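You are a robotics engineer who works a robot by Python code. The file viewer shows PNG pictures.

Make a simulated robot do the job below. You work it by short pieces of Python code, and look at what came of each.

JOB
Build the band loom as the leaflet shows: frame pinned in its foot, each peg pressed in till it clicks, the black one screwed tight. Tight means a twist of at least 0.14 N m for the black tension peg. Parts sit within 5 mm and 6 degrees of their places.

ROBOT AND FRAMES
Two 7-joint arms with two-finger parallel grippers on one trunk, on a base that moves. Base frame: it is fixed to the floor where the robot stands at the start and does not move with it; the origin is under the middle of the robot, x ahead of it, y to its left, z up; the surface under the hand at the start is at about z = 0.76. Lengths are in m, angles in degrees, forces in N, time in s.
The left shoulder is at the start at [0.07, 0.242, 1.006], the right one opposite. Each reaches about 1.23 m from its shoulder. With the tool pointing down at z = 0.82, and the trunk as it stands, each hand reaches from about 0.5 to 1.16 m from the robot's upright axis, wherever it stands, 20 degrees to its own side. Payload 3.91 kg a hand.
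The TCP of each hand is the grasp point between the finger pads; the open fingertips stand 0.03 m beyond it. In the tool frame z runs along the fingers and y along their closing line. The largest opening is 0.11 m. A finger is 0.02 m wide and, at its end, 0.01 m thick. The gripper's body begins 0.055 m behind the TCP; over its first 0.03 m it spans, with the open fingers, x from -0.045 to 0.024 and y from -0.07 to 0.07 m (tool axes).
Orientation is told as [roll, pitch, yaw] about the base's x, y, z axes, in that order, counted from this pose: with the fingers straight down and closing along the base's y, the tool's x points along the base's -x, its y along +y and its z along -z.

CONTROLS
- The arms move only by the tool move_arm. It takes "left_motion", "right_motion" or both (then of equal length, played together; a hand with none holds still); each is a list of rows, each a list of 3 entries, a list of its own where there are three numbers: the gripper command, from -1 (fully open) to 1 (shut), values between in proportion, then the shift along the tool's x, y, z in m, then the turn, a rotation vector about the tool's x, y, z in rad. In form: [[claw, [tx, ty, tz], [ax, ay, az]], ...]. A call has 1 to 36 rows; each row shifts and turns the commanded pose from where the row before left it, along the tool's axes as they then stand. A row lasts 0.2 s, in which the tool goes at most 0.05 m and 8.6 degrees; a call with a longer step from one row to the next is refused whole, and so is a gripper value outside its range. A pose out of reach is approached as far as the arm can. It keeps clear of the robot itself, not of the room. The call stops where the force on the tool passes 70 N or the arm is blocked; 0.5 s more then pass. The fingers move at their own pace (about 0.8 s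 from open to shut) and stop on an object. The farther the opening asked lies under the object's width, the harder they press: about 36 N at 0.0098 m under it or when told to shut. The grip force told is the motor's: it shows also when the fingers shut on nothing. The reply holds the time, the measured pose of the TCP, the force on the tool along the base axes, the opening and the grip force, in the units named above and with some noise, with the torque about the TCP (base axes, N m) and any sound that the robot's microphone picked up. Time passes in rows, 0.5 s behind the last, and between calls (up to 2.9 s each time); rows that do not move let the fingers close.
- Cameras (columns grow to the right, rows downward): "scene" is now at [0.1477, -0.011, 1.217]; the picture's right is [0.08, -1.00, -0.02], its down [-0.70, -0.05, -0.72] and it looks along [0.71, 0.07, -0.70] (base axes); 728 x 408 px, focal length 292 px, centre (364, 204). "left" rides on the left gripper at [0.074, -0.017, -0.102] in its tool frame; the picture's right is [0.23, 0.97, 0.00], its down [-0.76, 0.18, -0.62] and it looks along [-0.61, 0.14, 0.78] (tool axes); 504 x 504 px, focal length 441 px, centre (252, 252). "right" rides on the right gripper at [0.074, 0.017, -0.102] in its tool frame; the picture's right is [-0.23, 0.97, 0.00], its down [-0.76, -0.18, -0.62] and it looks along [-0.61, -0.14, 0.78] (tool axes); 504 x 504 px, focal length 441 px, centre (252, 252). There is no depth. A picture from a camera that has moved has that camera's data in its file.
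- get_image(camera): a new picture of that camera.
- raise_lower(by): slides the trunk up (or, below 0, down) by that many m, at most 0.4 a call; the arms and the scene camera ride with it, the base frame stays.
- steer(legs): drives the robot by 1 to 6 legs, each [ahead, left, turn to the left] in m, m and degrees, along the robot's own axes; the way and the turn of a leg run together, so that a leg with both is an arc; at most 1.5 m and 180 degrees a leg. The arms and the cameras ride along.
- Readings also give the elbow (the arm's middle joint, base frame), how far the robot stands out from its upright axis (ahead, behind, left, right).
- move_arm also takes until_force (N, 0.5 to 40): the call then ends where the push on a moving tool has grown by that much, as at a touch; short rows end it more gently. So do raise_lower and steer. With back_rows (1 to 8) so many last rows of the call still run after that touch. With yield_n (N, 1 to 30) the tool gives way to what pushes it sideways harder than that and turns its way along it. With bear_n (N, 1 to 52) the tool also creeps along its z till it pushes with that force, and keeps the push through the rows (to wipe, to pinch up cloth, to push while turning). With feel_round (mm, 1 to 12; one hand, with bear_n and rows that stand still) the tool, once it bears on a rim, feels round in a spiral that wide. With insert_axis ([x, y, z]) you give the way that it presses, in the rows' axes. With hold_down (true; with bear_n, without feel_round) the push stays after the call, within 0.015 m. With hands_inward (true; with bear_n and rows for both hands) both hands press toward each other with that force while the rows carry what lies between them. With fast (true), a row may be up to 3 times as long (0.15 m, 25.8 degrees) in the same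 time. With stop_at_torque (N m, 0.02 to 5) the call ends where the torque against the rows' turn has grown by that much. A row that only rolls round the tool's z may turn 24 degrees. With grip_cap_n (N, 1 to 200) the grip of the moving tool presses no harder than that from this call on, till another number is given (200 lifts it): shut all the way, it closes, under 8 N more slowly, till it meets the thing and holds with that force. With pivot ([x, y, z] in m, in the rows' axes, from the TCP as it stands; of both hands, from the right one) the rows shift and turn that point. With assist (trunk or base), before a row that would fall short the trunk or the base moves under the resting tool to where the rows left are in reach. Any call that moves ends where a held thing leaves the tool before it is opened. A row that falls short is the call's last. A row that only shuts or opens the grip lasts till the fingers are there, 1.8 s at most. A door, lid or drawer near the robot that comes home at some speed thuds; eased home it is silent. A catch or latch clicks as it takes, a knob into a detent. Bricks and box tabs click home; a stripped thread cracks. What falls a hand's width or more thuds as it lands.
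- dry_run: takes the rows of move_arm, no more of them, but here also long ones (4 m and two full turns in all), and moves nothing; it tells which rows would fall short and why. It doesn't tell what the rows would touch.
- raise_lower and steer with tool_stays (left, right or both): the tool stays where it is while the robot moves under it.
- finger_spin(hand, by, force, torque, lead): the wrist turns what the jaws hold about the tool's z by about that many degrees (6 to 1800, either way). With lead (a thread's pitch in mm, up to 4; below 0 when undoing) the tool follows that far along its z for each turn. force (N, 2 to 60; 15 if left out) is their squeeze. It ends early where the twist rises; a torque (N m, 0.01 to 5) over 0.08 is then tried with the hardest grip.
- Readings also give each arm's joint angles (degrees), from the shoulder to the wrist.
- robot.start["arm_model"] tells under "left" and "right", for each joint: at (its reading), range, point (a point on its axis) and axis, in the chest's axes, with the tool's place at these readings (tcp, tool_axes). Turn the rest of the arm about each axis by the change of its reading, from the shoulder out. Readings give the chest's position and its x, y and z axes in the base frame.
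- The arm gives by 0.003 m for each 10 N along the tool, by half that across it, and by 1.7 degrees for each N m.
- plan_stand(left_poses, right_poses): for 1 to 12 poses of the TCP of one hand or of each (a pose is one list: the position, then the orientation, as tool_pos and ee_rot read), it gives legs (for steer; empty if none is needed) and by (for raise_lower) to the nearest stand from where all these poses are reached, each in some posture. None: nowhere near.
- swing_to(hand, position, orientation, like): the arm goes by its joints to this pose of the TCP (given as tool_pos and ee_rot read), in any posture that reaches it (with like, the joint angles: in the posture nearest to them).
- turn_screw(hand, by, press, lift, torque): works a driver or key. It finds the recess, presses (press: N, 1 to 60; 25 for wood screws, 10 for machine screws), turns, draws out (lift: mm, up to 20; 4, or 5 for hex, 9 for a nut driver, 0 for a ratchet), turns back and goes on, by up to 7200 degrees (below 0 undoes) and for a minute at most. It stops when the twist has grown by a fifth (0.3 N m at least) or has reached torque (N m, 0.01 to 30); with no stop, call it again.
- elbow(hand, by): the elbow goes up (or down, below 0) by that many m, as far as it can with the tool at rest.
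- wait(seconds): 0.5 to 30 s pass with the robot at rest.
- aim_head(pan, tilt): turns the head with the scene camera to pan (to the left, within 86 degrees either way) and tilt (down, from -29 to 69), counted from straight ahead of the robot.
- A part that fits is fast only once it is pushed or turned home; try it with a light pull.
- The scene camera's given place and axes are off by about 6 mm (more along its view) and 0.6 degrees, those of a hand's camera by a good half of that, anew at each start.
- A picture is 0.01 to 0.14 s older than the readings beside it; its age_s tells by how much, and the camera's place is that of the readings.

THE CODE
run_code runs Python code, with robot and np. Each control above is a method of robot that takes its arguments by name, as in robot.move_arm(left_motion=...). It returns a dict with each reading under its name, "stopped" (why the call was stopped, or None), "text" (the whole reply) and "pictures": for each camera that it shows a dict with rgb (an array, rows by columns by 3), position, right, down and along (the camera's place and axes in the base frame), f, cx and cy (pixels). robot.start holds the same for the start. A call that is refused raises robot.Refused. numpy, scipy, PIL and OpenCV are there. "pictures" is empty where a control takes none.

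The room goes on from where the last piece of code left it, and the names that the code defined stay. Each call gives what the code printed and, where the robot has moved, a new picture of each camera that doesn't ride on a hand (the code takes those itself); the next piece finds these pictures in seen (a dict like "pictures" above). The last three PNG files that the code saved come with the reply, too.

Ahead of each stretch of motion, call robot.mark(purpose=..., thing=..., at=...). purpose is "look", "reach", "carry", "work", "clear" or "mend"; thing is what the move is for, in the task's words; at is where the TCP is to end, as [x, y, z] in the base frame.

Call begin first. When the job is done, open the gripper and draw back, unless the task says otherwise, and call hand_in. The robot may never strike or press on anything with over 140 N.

Request:
begin()

```text
The code runs in /workdir/runs/start0.
time: 0.0
left_tool_pos: [0.8706, 0.2336, 1.0949]
left_ee_rot: [0.0, -0.1, 0.0]
left_force: [0.3, -0.3, 0.1]
left_wrist_torque: [-0.01, 0.01, 0.01]
left_gripper_width: 0.1099
left_finger_force: 0.0
left_joint angles: [96.2, 37.6, -68.3, 81.5, 91.5, -115.0, 45.3]
left_elbow: [0.5137, 0.5453, 1.0686]
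right_tool_pos: [0.5579, -0.3177, 1.1099]
right_ee_rot: [0.0, 0.0, -0.1]
right_force: [0.4, 0.1, 0.8]
right_wrist_torque: [0.0, 0.02, 0.01]
right_gripper_width: 0.1101
right_finger_force: 0.1
right_joint angles: [102.1, 61.2, -65.8, 122.6, -65.4, 115.7, -111.9]
right_elbow: [0.3512, -0.6985, 1.0818]
trunk travel left (down, up): [-0.451, 0.489]
robot x, y, heading: [-0.0002, -0.001, 0.2]
stands out: [0.937, 0.27, 0.625, 0.807]
chest position: [0.0097, -0.016, 1.008]
chest axes: [[1.0, 0.0001, -0.0094], [0.0, 0.9999, 0.0149], [0.0094, -0.0149, 0.9998]]
head pan, tilt: [4.8, 43.7]
at 0 s; pictures: scene
```

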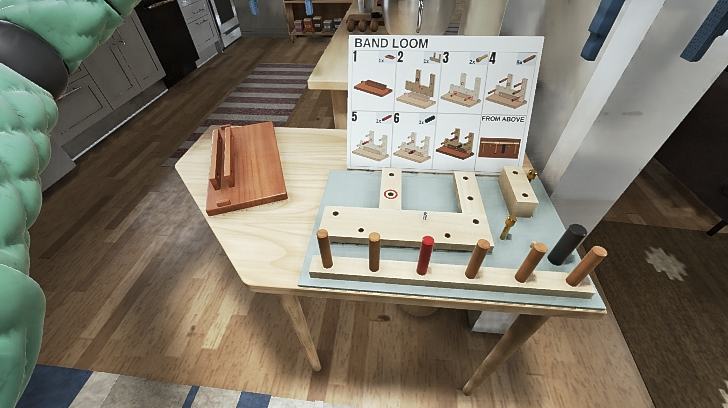

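```python
from PIL import Image
import json
print(robot.start.keys())
print(robot.start['arm_model'])
for k,v in robot.start['pictures'].items(): print(k,{a:b for a,b in v.items() if a!='rgb'})
P={}
for c in ['scene','left','right']:
    r=robot.get_image(camera=c)
    P[c]=r['pictures'][c]
    print(c,{a:b for a,b in P[c].items() if a!='rgb'})
im=Image.fromarray(P['scene']['rgb'])
im.crop((340,25,560,185)).resize((1320,960),Image.LANCZOS).save('a.png')
Image.fromarray(P['left']['rgb']).save('l.png')
Image.fromarray(P['right']['rgb']).save('r.png')
```

```text
dict_keys(['stopped', 'text', 'time', 'left_tool_pos', 'left_ee_rot', 'left_force', 'left_wrist_torque', 'left_gripper_width', 'left_finger_force', 'left_joint angles', 'left_elbow', 'right_tool_pos', 'right_ee_rot', 'right_force', 'right_wrist_torque', 'right_gripper_width', 'right_finger_force', 'right_joint angles', 'right_elbow', 'trunk travel left (down, up)', 'robot x, y, heading', 'stands out', 'chest position', 'chest axes', 'head pan, tilt', 'pictures', 'arm_model'])
{'left': {'at': [96.21, 37.58, -68.33, 81.51, 91.55, -114.99, 45.31], 'range': [[-66.0, 170.0], [-23.0, 147.0], [-147.0, 147.0], [2.0, 144.0], [-164.0, 164.0], [-115.0, 115.0], [-172.0, 172.0]], 'point': [[0.0606, 0.1708, -0.0031], [0.0606, 0.2575, -0.0044], [0.1883, 0.3566, 0.0092], [0.5055, 0.5609, 0.0575], [0.6322, 0.4864, 0.1303], [0.846, 0.2719, 0.2837], [0.847, 0.2704, 0.2287]], 'axis': [[-0.0001, -0.9999, 0.0149], [-0.1175, 0.0148, 0.993], [-0.7871, -0.6111, -0.084], [0.3328, -0.306, -0.892], [-0.6299, 0.6317, -0.4518], [-0.7105, -0.7037, 0.0066], [-0.0182, 0.0278, 0.9994]], 'slides': [False, False, False, False, False, False, False], 'tcp': [0.8495, 0.2666, 0.0938], 'tool_axes': [[-0.9998, -0.0009, -0.0182], [-0.0004, 0.9996, -0.0278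], [0.0182, -0.0278, -0.9994]]}, 'right': {'at': [102.06, 61.18, -65.81, 122.59, -65.38, 115.72, -111.91], 'range': [[-66.0, 170.0], [-23.0, 147.0], [-147.0, 147.0], [2.0, 144.0], [-164.0, 164.0], [-115.0, 115.0], [-172.0, 172.0]], 'point': [[0.0605, -0.1409, 0.0015], [0.0605, -0.2275, 0.0028], [0.1369, -0.3694, 0.022], [0.3406, -0.6838, 0.0878], [0.4216, -0.5666, 0.1691], [0.5331, -0.2785, 0.3098], [0.5341, -0.2802, 0.2548]], 'axis': [[-0.0001, -0.9999, 0.0149], [0.2181, -0.0146, -0.9758], [0.4704, -0.8745, 0.1182], [-0.5493, -0.1854, 0.8148], [0.3285, 0.8487, 0.4145], [-0.9274, 0.3731, -0.029], [0.0189, -0.0306, -0.9994]], 'slides': [False, False, False, False, False, False, False], 'tcp': [0.5366, -0.2843, 0.1199], 'tool_axes': [[-0.9998, 0.0001, -0.0189], [0.0007, 0.9995, -0.0306], [0.0189, -0.0306, -0.9994]]}}
scene {'position': array([ 0.1477, -0.011 ,  1.217 ]), 'right': array([ 0.0829, -0.9964, -0.0156]), 'down': array([-0.6954, -0.0466, -0.7171]), 'along': array([ 0.7139,  0.0703, -0.6967]), 'f': 291.7, 'cx': 364.0, 'cy': 204.0, 'age_s': 0.018}
right {'position': array([ 0.4838, -0.3003,  1.2111]), 'right': array([ 0.228 ,  0.9737, -0.0013]), 'down': array([ 0.7614, -0.1774,  0.6234]), 'along': array([ 0.6068, -0.1432, -0.7819]), 'f': 440.9, 'cx': 252.0, 'cy': 252.0, 'age_s': 0.018}
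left {'position': array([0.7965, 0.2163, 1.1946]), 'right': array([-0.2291,  0.9734,  0.0019]), 'down': array([0.7619, 0.1781, 0.6227]), 'along': array([ 0.6058,  0.1442, -0.7825]), 'f': 440.9, 'cx': 252.0, 'cy': 252.0, 'age_s': 0.043}
scene {'position': array([ 0.1477, -0.011 ,  1.217 ]), 'right': array([ 0.0829, -0.9964, -0.0156]), 'down': array([-0.6954, -0.0466, -0.7171]), 'along': array([ 0.7139,  0.0703, -0.6967]), 'f': 291.7, 'cx': 364.0, 'cy': 204.0, 'age_s': 0.018}
left {'position': array([0.7965, 0.2163, 1.1946]), 'right': array([-0.2291,  0.9734,  0.0019]), 'down': array([0.7619, 0.1781, 0.6227]), 'along': array([ 0.6058,  0.1442, -0.7825]), 'f': 440.9, 'cx': 252.0, 'cy': 252.0, 'age_s': 0.043}
right {'position': array([ 0.4838, -0.3003,  1.2111]), 'right': array([ 0.228 ,  0.9737, -0.0013]), 'down': array([ 0.7614, -0.1774,  0.6234]), 'along': array([ 0.6068, -0.1432, -0.7819]), 'f': 440.9, 'cx': 252.0, 'cy': 252.0, 'age_s': 0.018}
at 0 s; pictures: a.png, l.png, r.png
```

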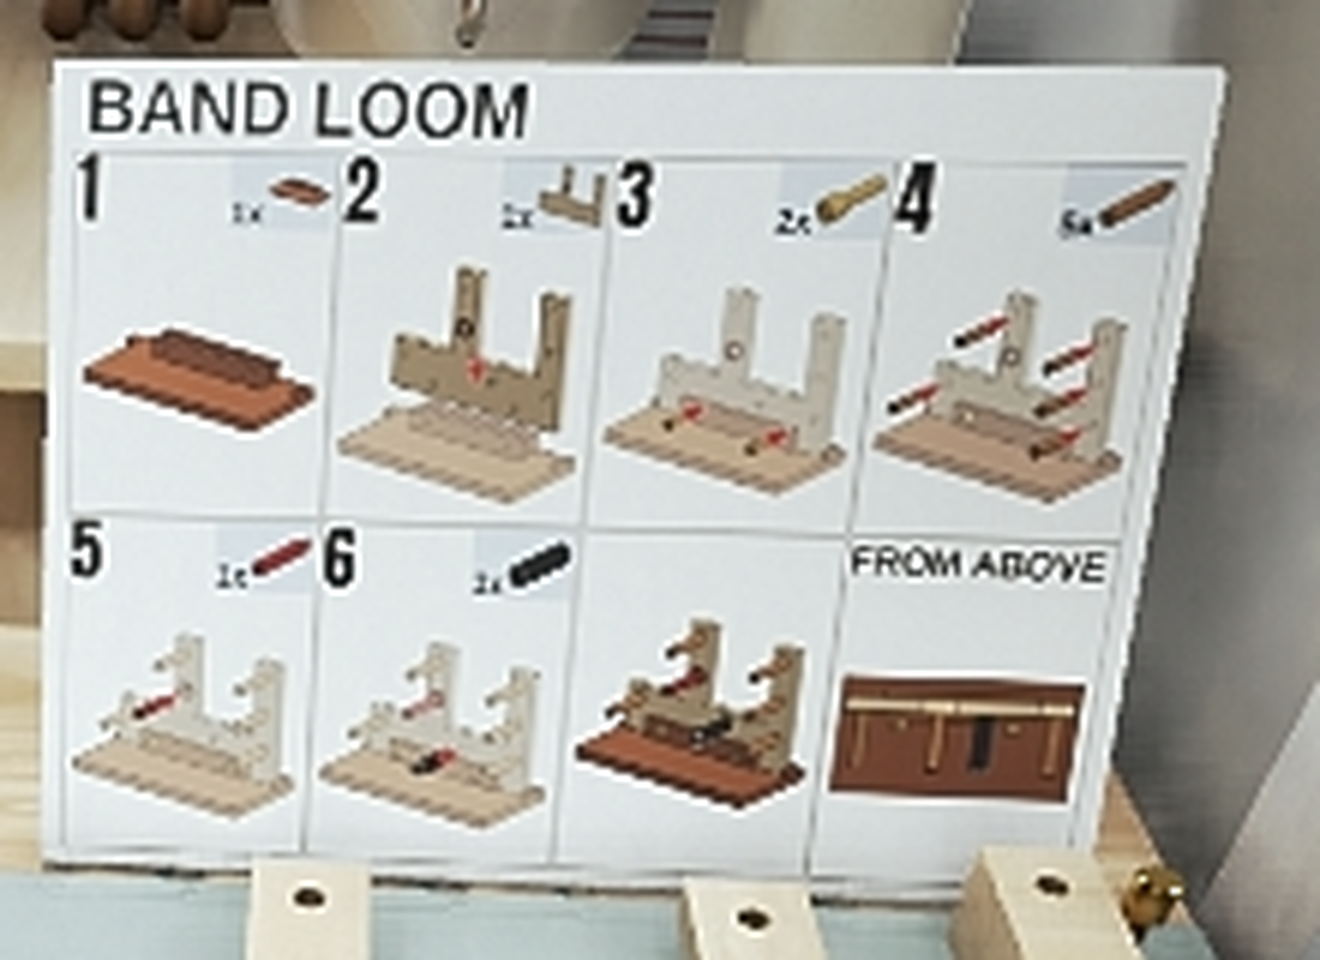

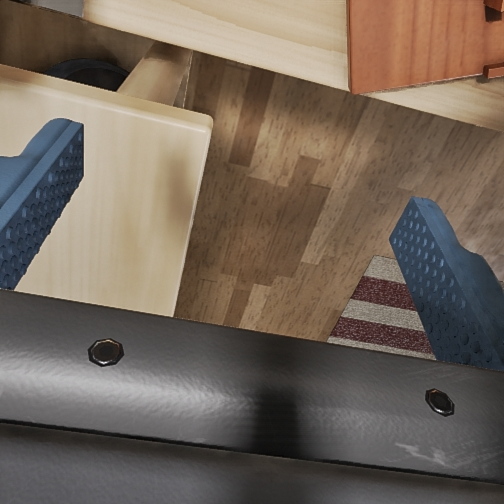

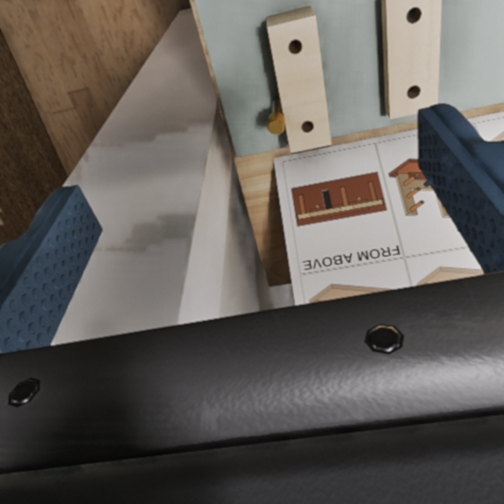

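```python
def avg(c,n=6):
    ims=[robot.get_image(camera=c)['pictures'][c] for _ in range(n)]
    p=dict(ims[-1]); p['rgb']=np.mean([i['rgb'].astype(float) for i in ims],0).round().astype(np.uint8)
    return p
def crop(p,box,s,name,grid=None):
    from PIL import ImageDraw
    im=Image.fromarray(p['rgb']).crop(box).resize((int((box[2]-box[0])*s),int((box[3]-box[1])*s)),Image.BICUBIC)
    if grid:
        d=ImageDraw.Draw(im)
        for x in range(int(np.ceil(box[0]/grid))*grid,box[2],grid):
            X=(x-box[0])*s; d.line([(X,0),(X,8)],fill=(255,0,0)); d.text((X+2,8),str(x),fill=(255,0,0))
            for y in range(int(np.ceil(box[1]/grid))*grid,box[3],grid):
                Y=(y-box[1])*s; d.line([(X-2,Y),(X+2,Y)],fill=(0,0,255)); d.line([(X,Y-2),(X,Y+2)],fill=(0,0,255))
        for y in range(int(np.ceil(box[1]/grid))*grid,box[3],grid):
            Y=(y-box[1])*s; d.line([(0,Y),(8,Y)],fill=(255,0,0)); d.text((10,Y-4),str(y),fill=(255,0,0))
    im.save(name)
S0=avg('scene')
print(np.abs(S0['rgb'].astype(int)-P['scene']['rgb']).mean())
crop(S0,(290,150,620,320),4.5,'a.png',20)
crop(S0,(180,105,320,235),8,'b.png',10)
crop(S0,(470,150,620,310),7,'c.png',10)
```

```text
0.697817909214968
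at 0 s; pictures: a.png, b.png, c.png
```

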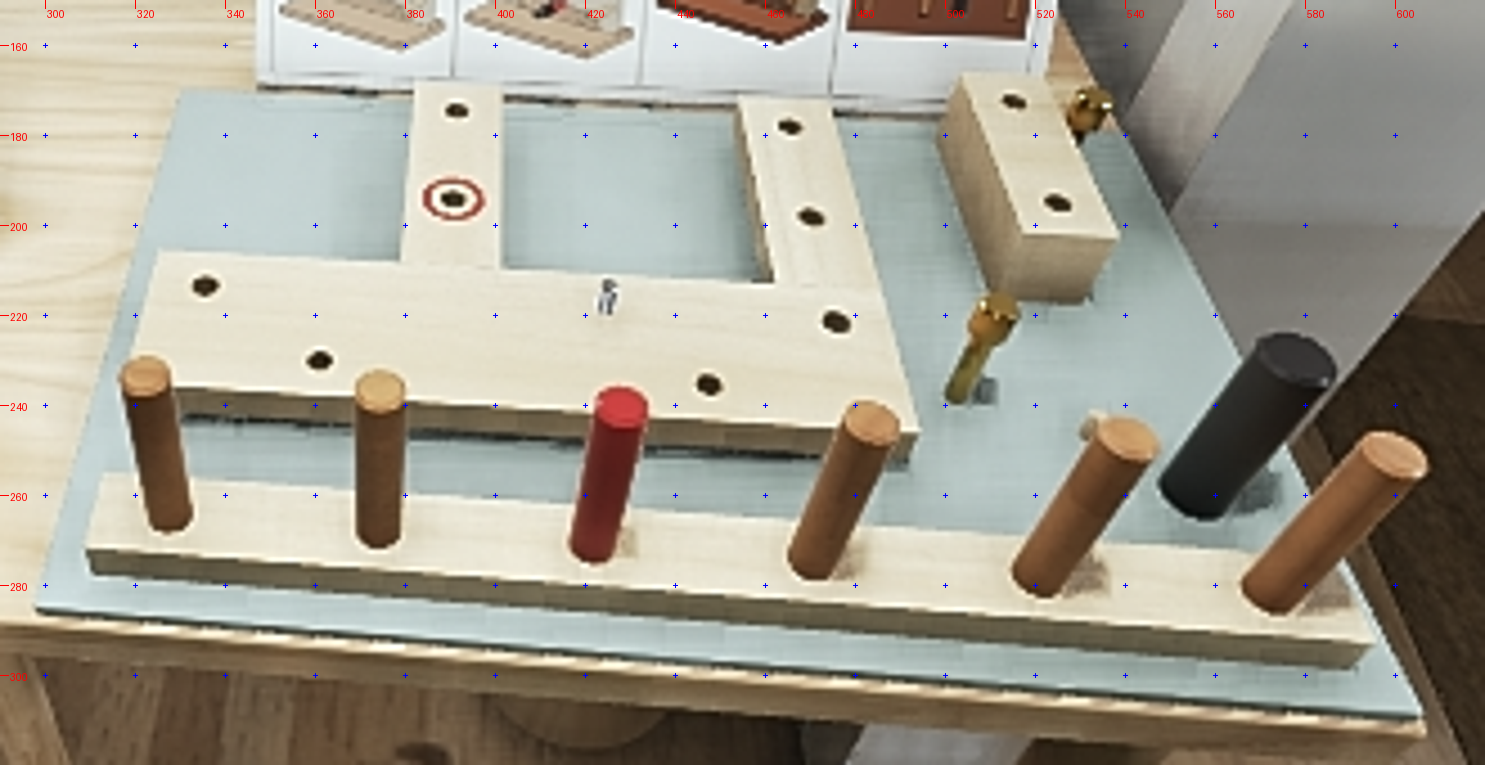

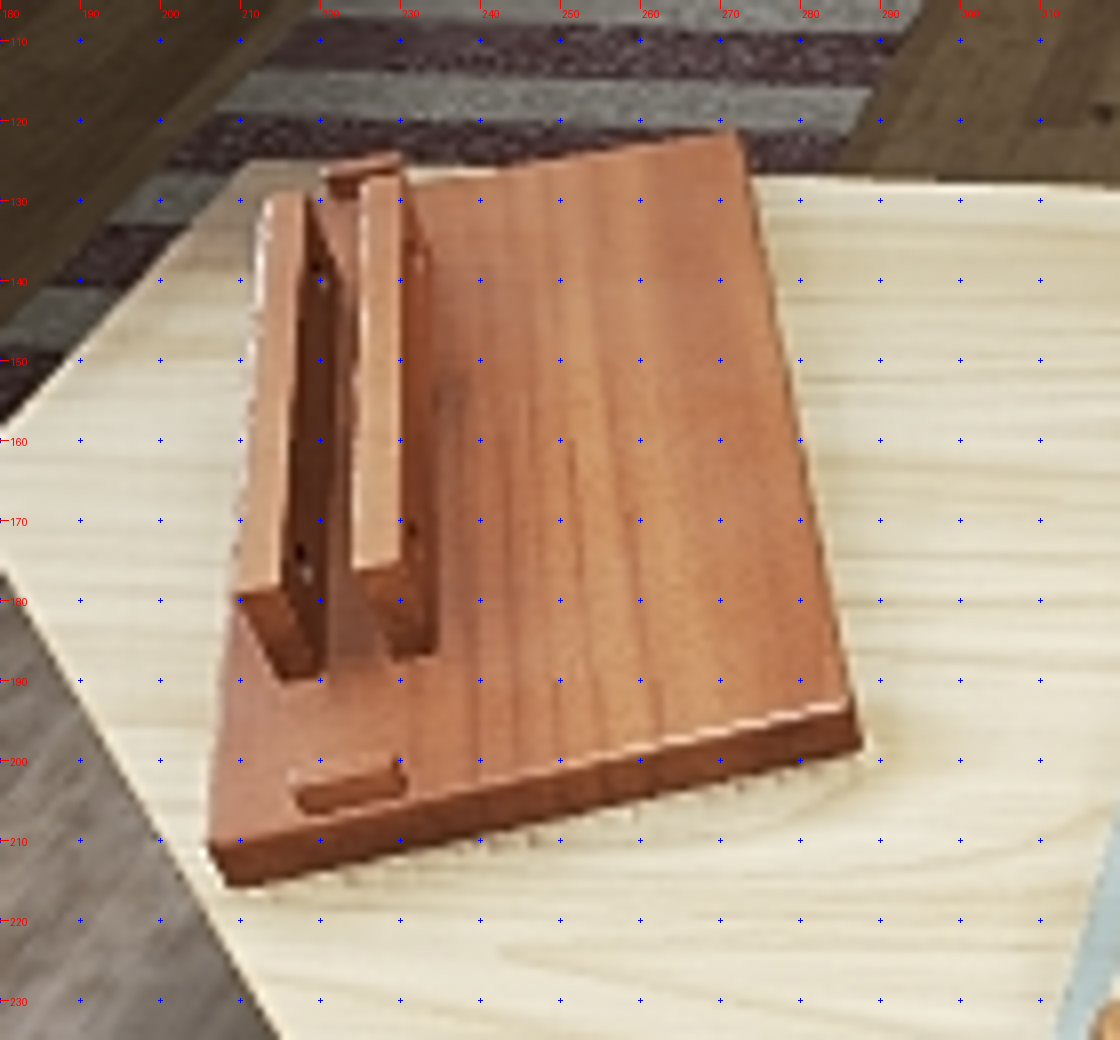

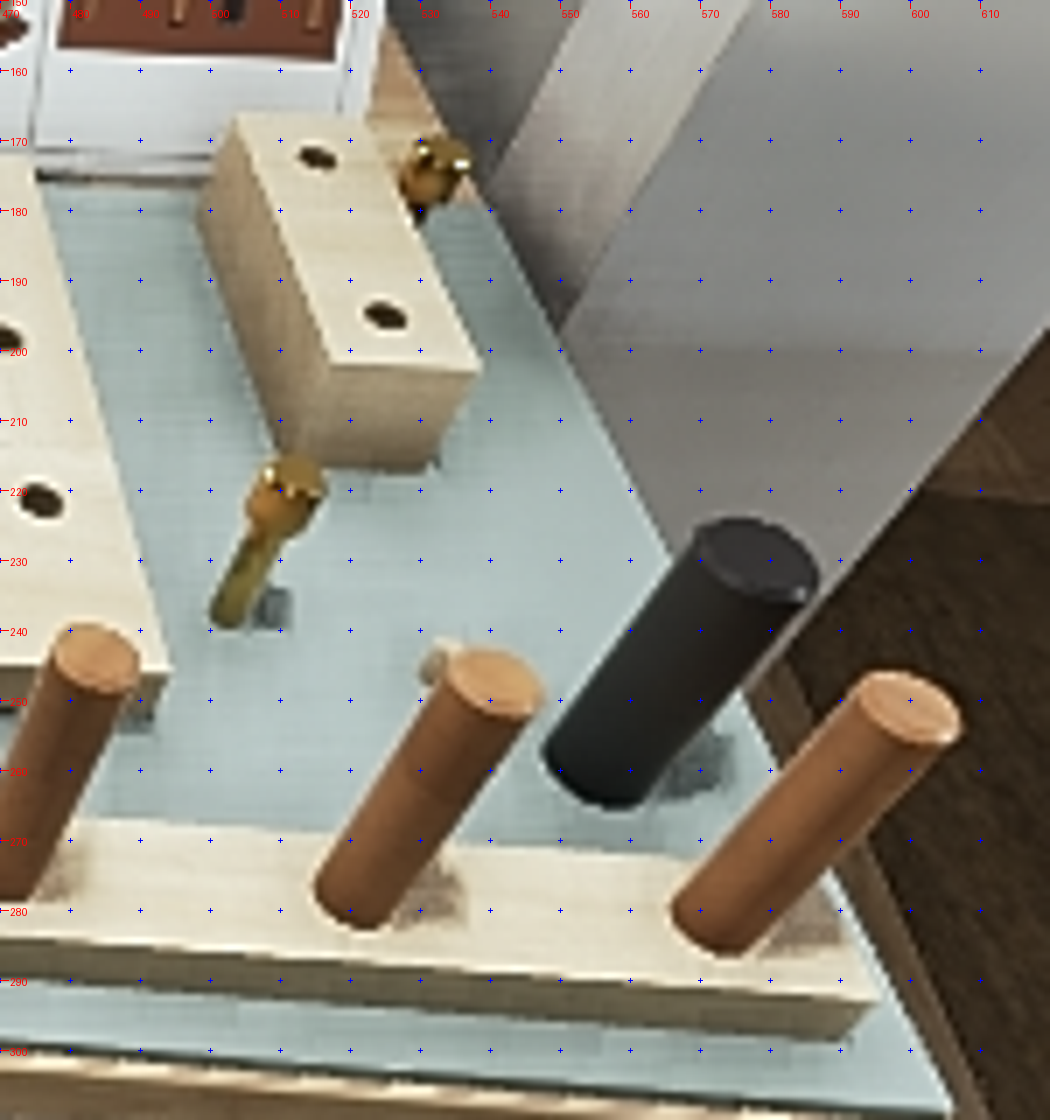

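```python
def ray(p,u,v):
    d=np.array(p['along'])+np.array(p['right'])*(u-p['cx'])/p['f']+np.array(p['down'])*(v-p['cy'])/p['f']
    return np.array(p['position']),d/np.linalg.norm(d)
def onz(p,u,v,z):
    o,d=ray(p,u,v); return o+d*(z-o[2])/d[2]
def proj(p,X):
    d=np.array(X)-p['position']; w=d@p['along']
    return np.array([p['cx']+p['f']*(d@p['right'])/w,p['cy']+p['f']*(d@p['down'])/w])
def tri(obs):
    A=np.zeros((3,3));b=np.zeros(3)
    for p,u,v in obs:
        o,d=ray(p,u,v);M=np.eye(3)-np.outer(d,d);A+=M;b+=M@o
    X=np.linalg.solve(A,b)
    return X,[np.round(proj(p,X)-[u,v],1) for p,u,v in obs]
np.set_printoptions(precision=4,suppress=True,linewidth=160)
R0=avg('right');L0=avg('left')
crop(R0,(230,0,504,200),5,'a.png',20)
crop(L0,(330,0,504,120),6,'b.png',20)
crop(R0,(270,130,504,310),6,'c.png')
print(tri([(S0,515.3,172.4),(R0,307,126.5)]))
print(tri([(S0,525,195),(R0,295,46.5)]))
print(tri([(S0,465.4,178),(R0,413.5,92)]))
print(tri([(S0,470.2,198),(R0,414,15)]))
print(tri([(S0,272,121.3),(L0,351,93)]))
print(tri([(S0,532.5,172.5),(R0,275,126)]))
for n,u,v,z in [('matFL',298,285,.76),('matFR',606,309,.76),('matBL',330,170,.76),('pin1',502.3,238,.762),('blk',556,259,.762),
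 ('footNL',208.5,216,.76),('footNR',288,198.5,.76),('t1',175,166,.76),('t2',211,125,.76),('t3',247,286,.76),('t4',330,128,.76),('leafL',347,169,.76),('leafR',522,177,.76)]:
    print(n,onz(S0,u,v,z))
```

```text
(array([ 0.6531, -0.2849,  0.8321]), [array([2.2, 1.6]), array([5.1, 3.2])])
(array([ 0.5843, -0.2842,  0.8314]), [array([2.4, 1.5]), array([5.5, 3.3])])
(array([ 0.6515, -0.1861,  0.8126]), [array([1.8, 1.8]), array([5.1, 3.4])])
(array([ 0.5878, -0.1854,  0.8131]), [array([2.1, 1.9]), array([5.7, 3.7])])
(array([0.9072, 0.3323, 0.7978]), [array([-0.6, -0.1]), array([-2. ,  0.1])])
(array([ 0.6417, -0.3123,  0.8424]), [array([2.4, 1.5]), array([5.3, 3.1])])
matFL [0.4048 0.1338 0.76  ]
matFR [ 0.3991 -0.3761  0.76  ]
matBL [0.7348 0.1324 0.76  ]
pin1 [ 0.536  -0.2464  0.762 ]
blk [ 0.492  -0.3321  0.762 ]
footNL [0.5558 0.3707 0.76  ]
footNR [0.6224 0.2116 0.76  ]
t1 [0.7261 0.5452 0.76  ]
t2 [0.9416 0.5488 0.76  ]
t3 [0.3963 0.2231 0.76  ]
t4 [0.9442 0.1676 0.76  ]
leafL [0.7417 0.0894 0.76  ]
leafR [ 0.7366 -0.3437  0.76  ]
at 0 s; pictures: a.png, b.png, c.png
```

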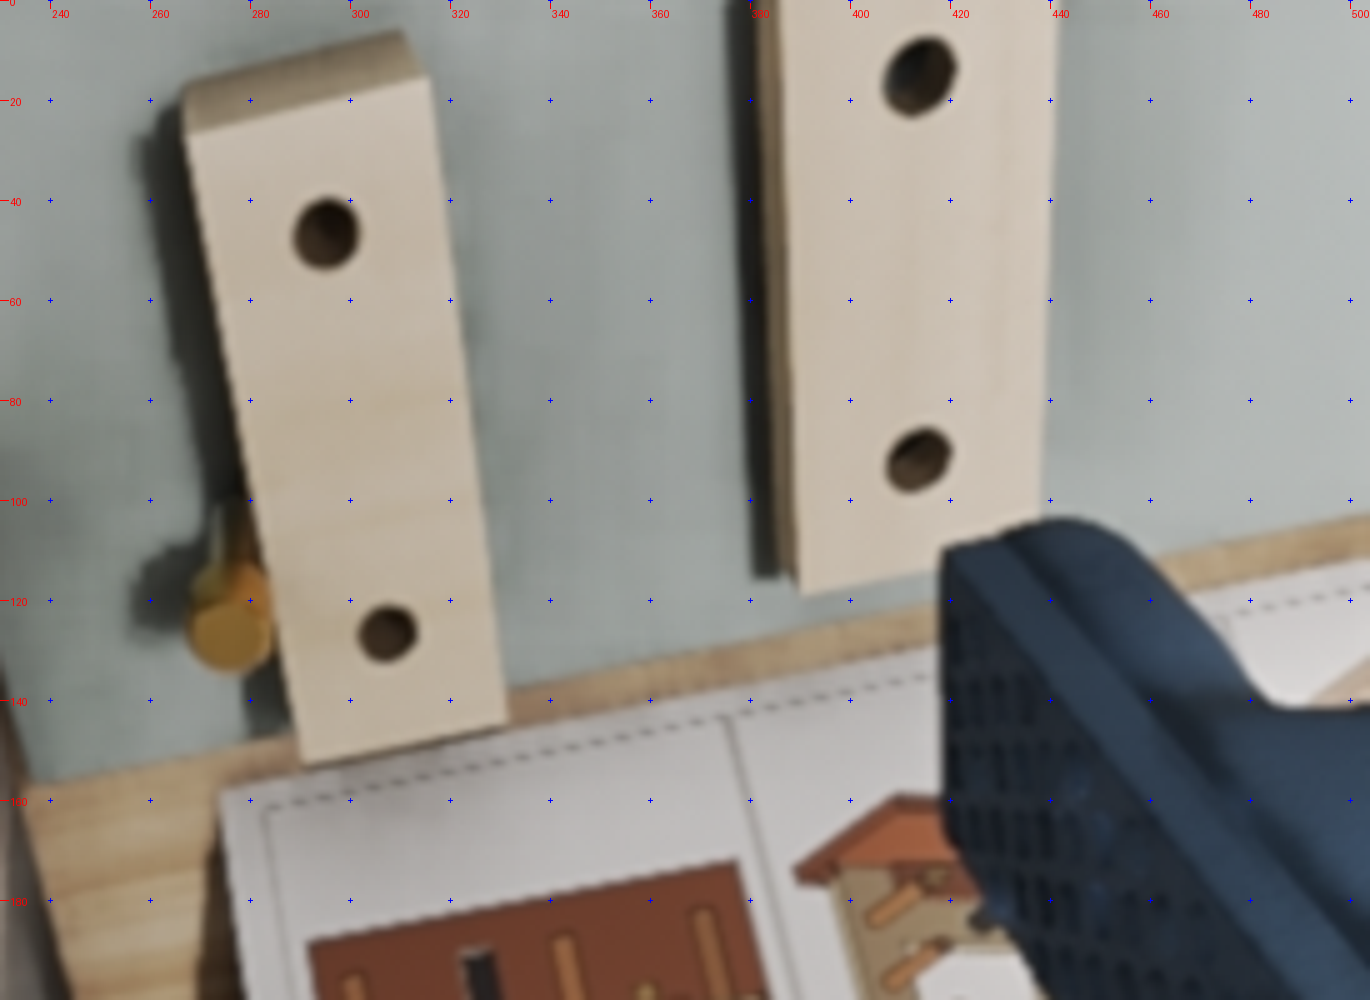

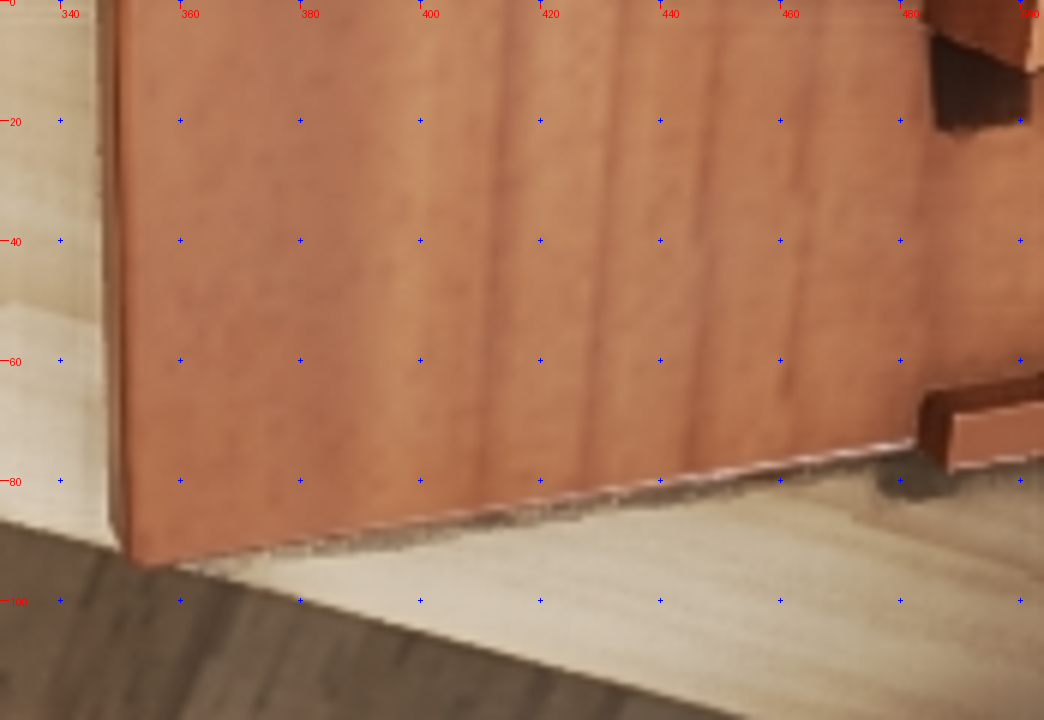

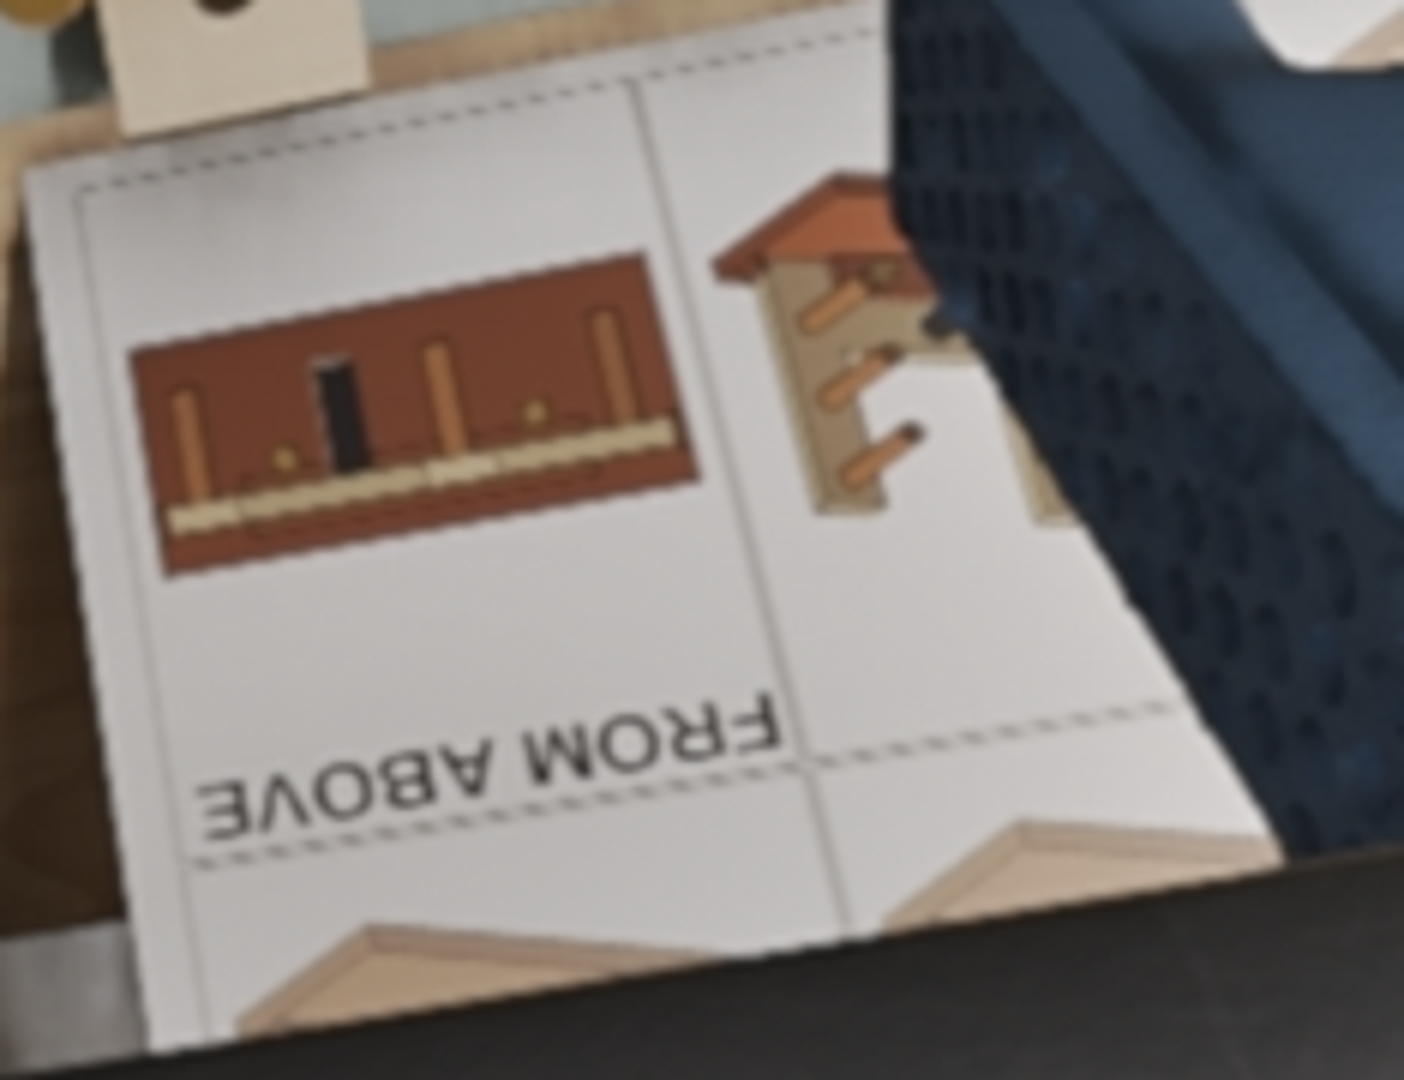

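```python
from scipy.spatial.transform import Rotation as Rot, Slerp
from scipy.optimize import least_squares
AM=robot.start['arm_model']
R00=np.diag([-1.,1,-1])
def rpy2R(r): return Rot.from_euler('xyz',r,degrees=True).as_matrix()@R00
def R2rpy(R): return Rot.from_matrix(R@R00).as_euler('xyz',degrees=True)
st=robot.start
def chest(s): return np.array(s['chest position']),np.array(s['chest axes']).T
def fk(h,q,ch):
    m=AM[h];R=np.eye(3);t=np.zeros(3);pts=[]
    for i in range(7):
        a=np.array(m['axis'][i]);a=a/np.linalg.norm(a);p=np.array(m['point'][i])
        pts.append(R@p+t)
        Ri=Rot.from_rotvec(a*np.radians(q[i]-m['at'][i])).as_matrix()
        t=t+R@(p-Ri@p);R=R@Ri
    c,C=ch
    return c+C@(R@np.array(m['tcp'])+t),C@R@np.array(m['tool_axes']).T,np.array([c+C@p for p in pts])
for h in ['left','right']:
    p,R,pts=fk(h,st[h+'_joint angles'],chest(st));print(p,R2rpy(R));print(pts)
print(robot.dry_run(right_motion=[[-1,[0,0.2,0.1],[0,0,0.5]]]))
Image.fromarray(S0['rgb']).resize((1456,816),Image.BICUBIC).save('a.png')
crop(S0,(440,0,728,408),3,'b.png',20)
crop(R0,(0,0,504,360),2.5,'c.png',20)
```

```text
[0.8602 0.2497 1.0979] [-0.7296 -0.5348  0.0811]
[[0.0703 0.1548 1.0069]
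 [0.0703 0.2415 1.0069]
 [0.1981 0.3405 1.0207]
 [0.5156 0.5442 1.069 ]
 [0.6431 0.4687 1.1396]
 [0.8584 0.2522 1.2879]
 [0.8589 0.2515 1.2328]]
[ 0.5473 -0.3021  1.119 ] [-0.8843 -0.6197 -0.0443]
[[ 0.0702 -0.1569  1.0068]
 [ 0.0702 -0.2435  1.0068]
 [ 0.1467 -0.3857  1.0232]
 [ 0.3509 -0.7011  1.0826]
 [ 0.4326 -0.5851  1.1649]
 [ 0.5454 -0.2992  1.3089]
 [ 0.5459 -0.3001  1.2539]]
{'stopped': None, 'text': 'every row is in reach', 'every row is in reach': '', 'pictures': {}}
at 0 s; pictures: scene, a.png, b.png, c.png
```

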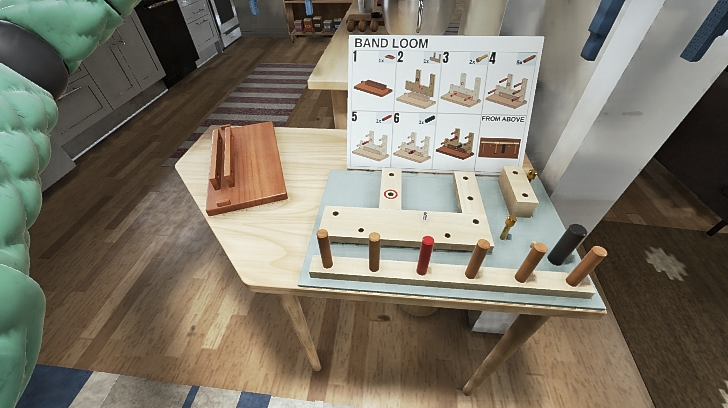

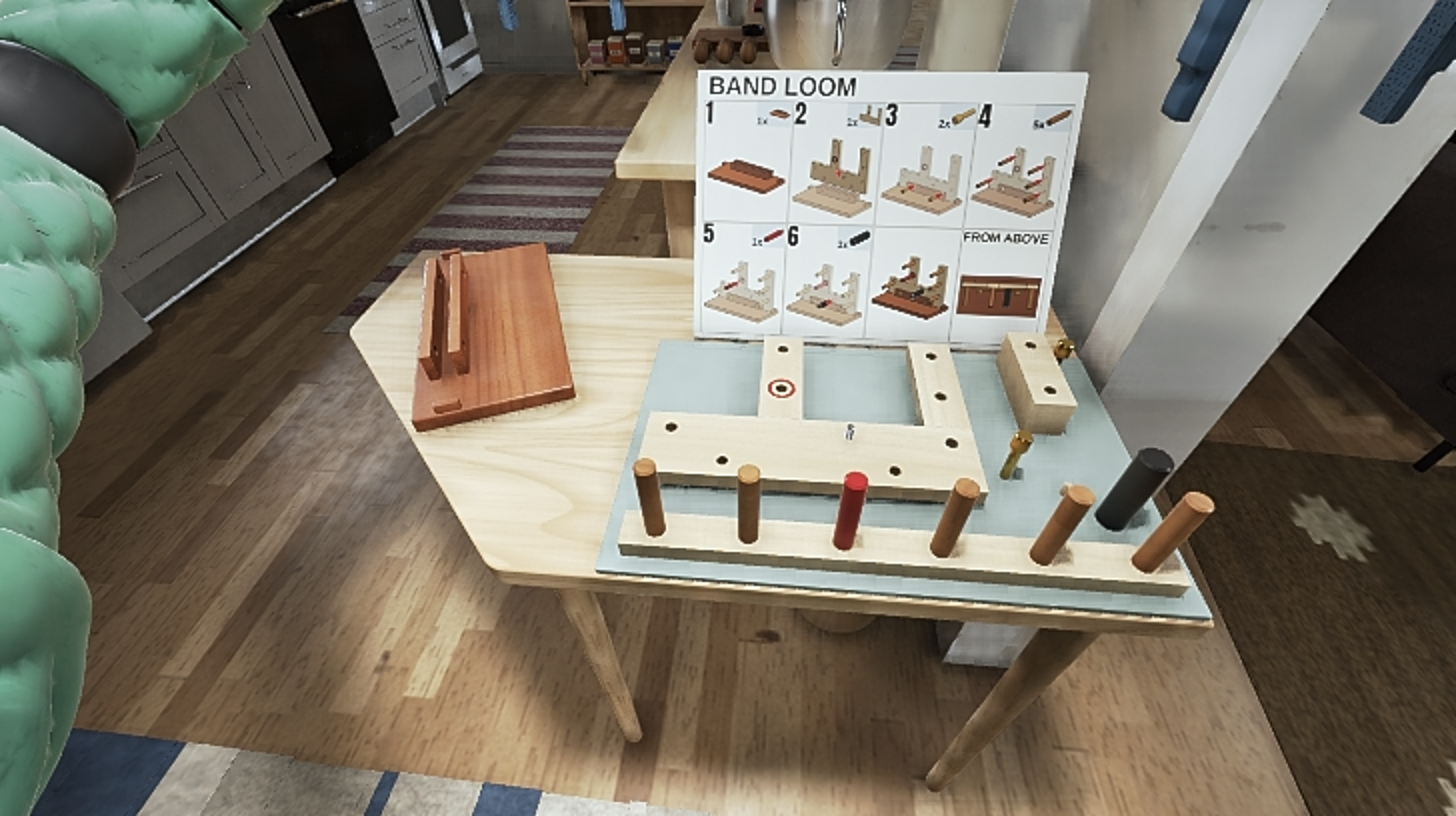

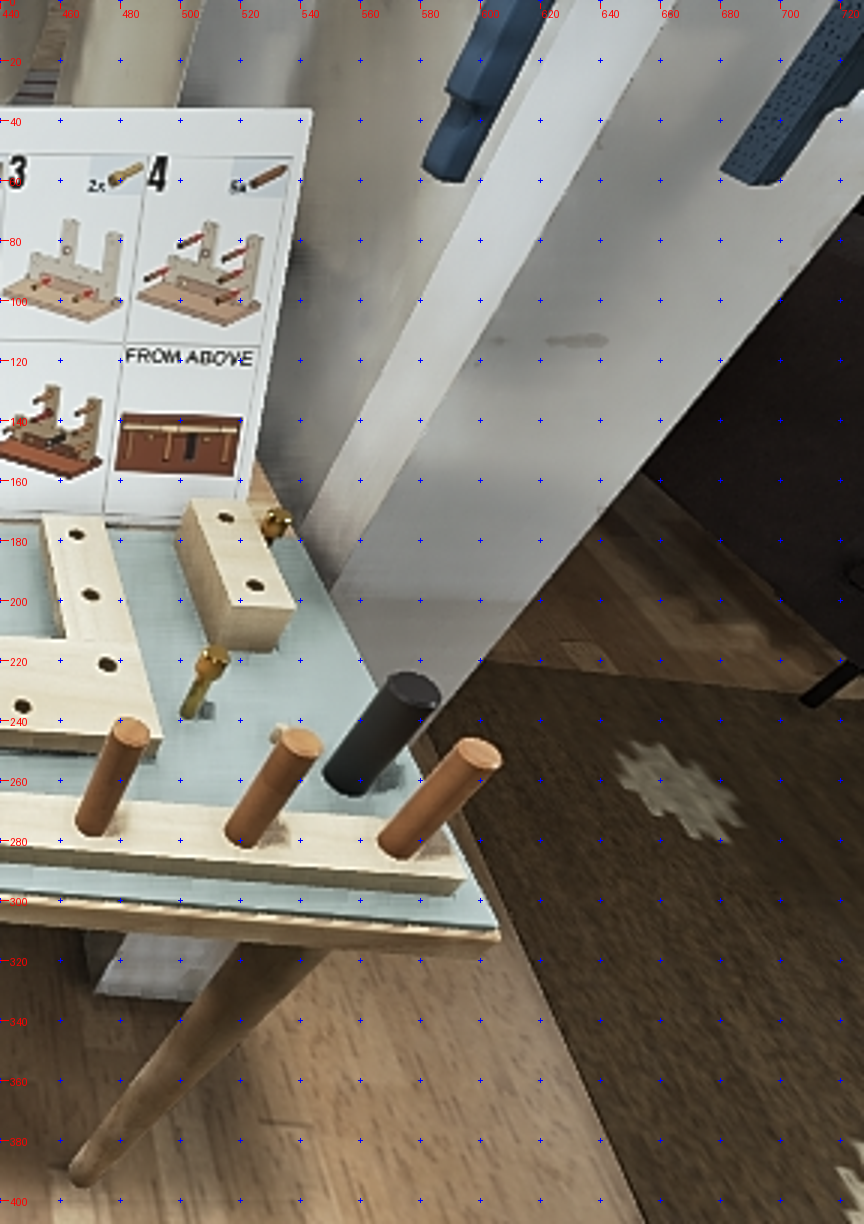

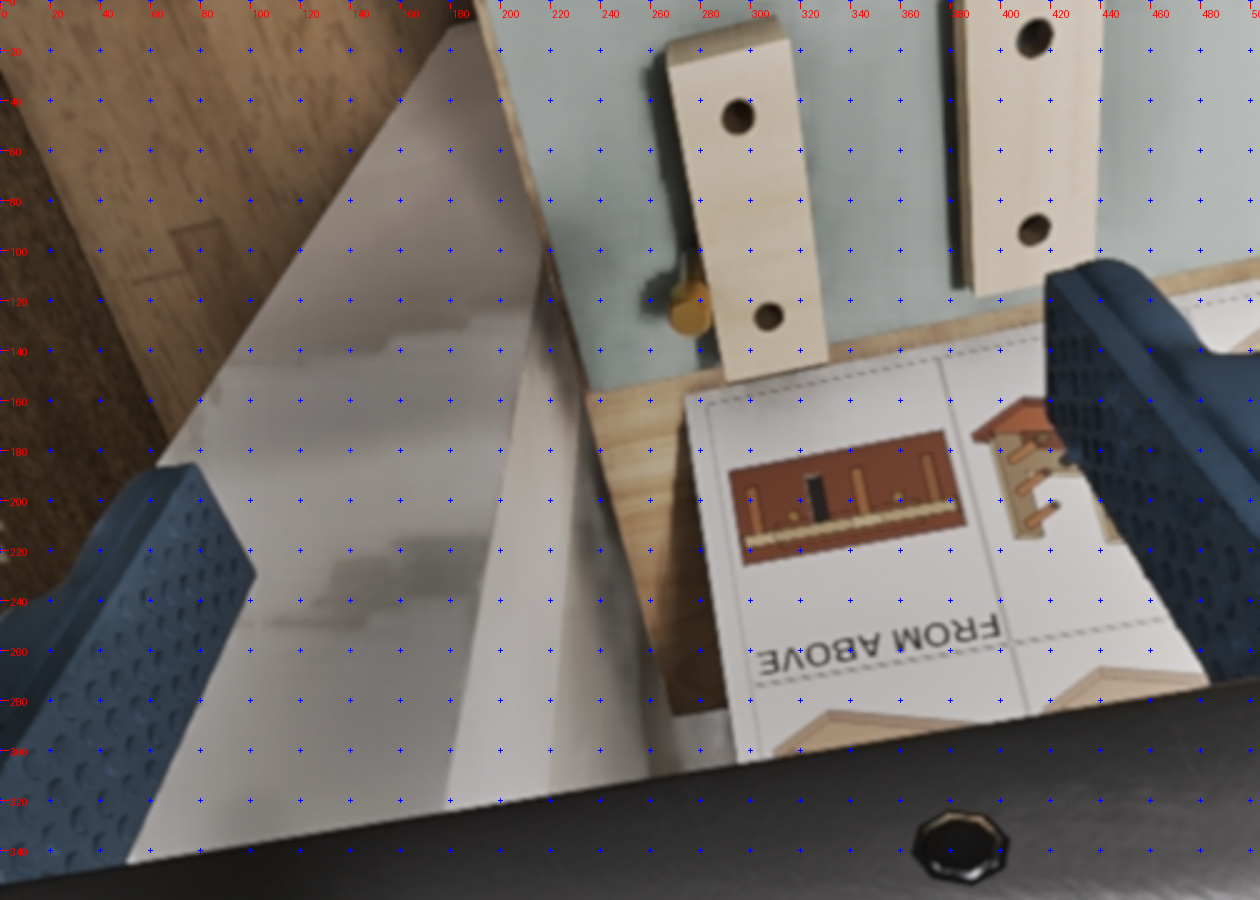

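```python
c0,C0=chest(st)
MD={}
for h in ['left','right']:
    m=AM[h];off=np.array([-0.0002,-0.001,1.008])
    MD[h]=dict(at=np.array(m['at']),rng=np.array(m['range']),pt=[c0+C0@np.array(p)-off for p in m['point']],ax=[C0@np.array(a)/np.linalg.norm(C0@np.array(a)) for a in m['axis']],tcp=c0+C0@np.array(m['tcp'])-off,R=Rot.from_matrix(C0@np.array(m['tool_axes']).T).as_matrix())
def rod(a,t):
    K=np.array([[0,-a[2],a[1]],[a[2],0,-a[0]],[-a[1],a[0],0]]);return np.eye(3)+np.sin(t)*K+(1-np.cos(t))*K@K
def fk(h,q,ch,jac=False):
    m=MD[h];t,R=ch;t=t.copy();pts=[];axs=[]
    for i in range(7):
        a=m['ax'][i];p=m['pt'][i]
        pts.append(R@p+t);axs.append(R@a)
        Ri=rod(a,np.radians(q[i]-m['at'][i]))
        t=t+R@(p-Ri@p);R=R@Ri
    X=R@m['tcp']+t
    if jac:
        J=np.array([np.r_[np.cross(a,X-p),a] for a,p in zip(axs,pts)]).T
        return X,R@m['R'],np.array(pts),J
    return X,R@m['R'],np.array(pts)
for h in ['left','right']:
    p,R,pts=fk(h,st[h+'_joint angles'],chest(st));print(p,R2rpy(R))
for s in (1,-1): print(proj(S0,[0.5579,-0.3177+s*0.06,1.0799]),proj(S0,[0.8706,0.2336+s*0.06,1.0649]))
print('pillar',onz(S0,471,331,0),onz(S0,504,334,0),onz(R0,180,10,0))
print('legs',onz(S0,467,393,0),onz(S0,317,369,0))
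for z in (0.76,0.775,0.79):
    a,b=onz(S0,347,169,z),onz(S0,522,177,z);print(z,a,b,np.linalg.norm(a-b))
for z in (0.98,1.0,1.02,1.04):
    a,b=onz(S0,348.8,35,z),onz(S0,544,36.5,z);print(z,a,b,np.linalg.norm(a-b))
for z in (0.78,0.795,0.81):
    F=[onz(S0,u,v,z) for u,v in [(206,210.5),(286,192),(272,121.3)]];print(z,F,np.linalg.norm(F[0]-F[1]),np.linalg.norm(F[2]-F[1]),np.degrees(np.arctan2(*(F[2]-F[1])[[1,0]])),np.degrees(np.arctan2(*(F[0]-F[1])[[1,0]])))
for n,u,v in [('TL',325,205.5),('BR',494,245.5),('h1',335.6,213.3),('p1',361,230),('p2',447.3,235.3),('r1',475.8,221.4),('r2',470.2,198),('r3',465.4,178),('red',390.7,194),('m',391.4,174.3),('mTL',382.3,168),('mTR',402,169),('mBL',379,208),('mBR',401.5,209.3),('stud',424.5,218.5)]:
    print(n,onz(S0,u,v,0.80))
crop(S0,(570,0,728,80),8,'a.png',10)
crop(S0,(235,0,330,40),12,'b.png',10)
```

```text
[0.8709 0.2334 1.0935] [0.125  0.0026 0.08  ]
[ 0.5583 -0.3187  1.1093] [-0.031  -0.0804 -0.0467]
[585.6793  66.0639] [254.6556  19.119 ]
[687.0308  67.3534] [308.1269  19.2317]
pillar [ 0.6773 -0.3894  0.    ] [ 0.6752 -0.5206  0.    ] [ 0.6472 -0.521   0.    ]
legs [ 0.4529 -0.3361  0.    ] [0.4876 0.2153 0.    ]
0.76 [0.7417 0.0894 0.76  ] [ 0.7366 -0.3437  0.76  ] 0.433171377963137
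0.775 [0.7222 0.0861 0.775 ] [ 0.7173 -0.3328  0.775 ] 0.41895349903655693
0.79 [0.7027 0.0828 0.79  ] [ 0.698  -0.3219  0.79  ] 0.40473562010997693
0.98 [1.0879 0.1151 0.98  ] [ 1.0846 -0.4276  0.98  ] 0.5427415925035005
1.0 [1.0086 0.1045 1.    ] [ 1.0055 -0.3925  1.    ] 0.4969406142331628
1.02 [0.9292 0.0938 1.02  ] [ 0.9264 -0.3573  1.02  ] 0.4511396359628252
1.04 [0.8499 0.0832 1.04  ] [ 0.8474 -0.3221  1.04  ] 0.4053386576924876
0.78 [array([0.5532, 0.3669, 0.78  ]), array([0.6225, 0.2122, 0.78  ]), array([0.9394, 0.3449, 0.78  ])] 0.16947477655207732 0.3435264929878309 22.71425835590712 114.1188790728992
0.795 [array([0.5393, 0.3539, 0.795 ]), array([0.6062, 0.2045, 0.795 ]), array([0.9122, 0.3326, 0.795 ])] 0.1636575645422806 0.331734965768569 22.7142583559071 114.1188790728992
0.81 [array([0.5254, 0.3409, 0.81  ]), array([0.5899, 0.1969, 0.81  ]), array([0.885 , 0.3204, 0.81  ])] 0.15784035253248385 0.3199434385493071 22.714258355907102 114.11887907289916
TL [0.5653 0.1104 0.8   ]
BR [ 0.4851 -0.2079  0.8   ]
h1 [0.5447 0.0853 0.8   ]
p1 [0.5047 0.0309 0.8   ]
p2 [ 0.503  -0.1285  0.8   ]
r1 [ 0.5416 -0.1869  0.8   ]
r2 [ 0.6076 -0.1878  0.8   ]
r3 [ 0.6735 -0.1887  0.8   ]
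red [ 0.6091 -0.023   0.8   ]
m [ 0.6763 -0.0234  0.8   ]
mTL [ 0.6987 -0.0017  0.8   ]
mTR [ 0.6977 -0.0477  0.8   ]
mBL [ 0.5655 -0.0001  0.8   ]
mBR [ 0.5648 -0.0454  0.8   ]
stud [ 0.5426 -0.0896  0.8   ]
at 0 s; pictures: a.png, b.png
```

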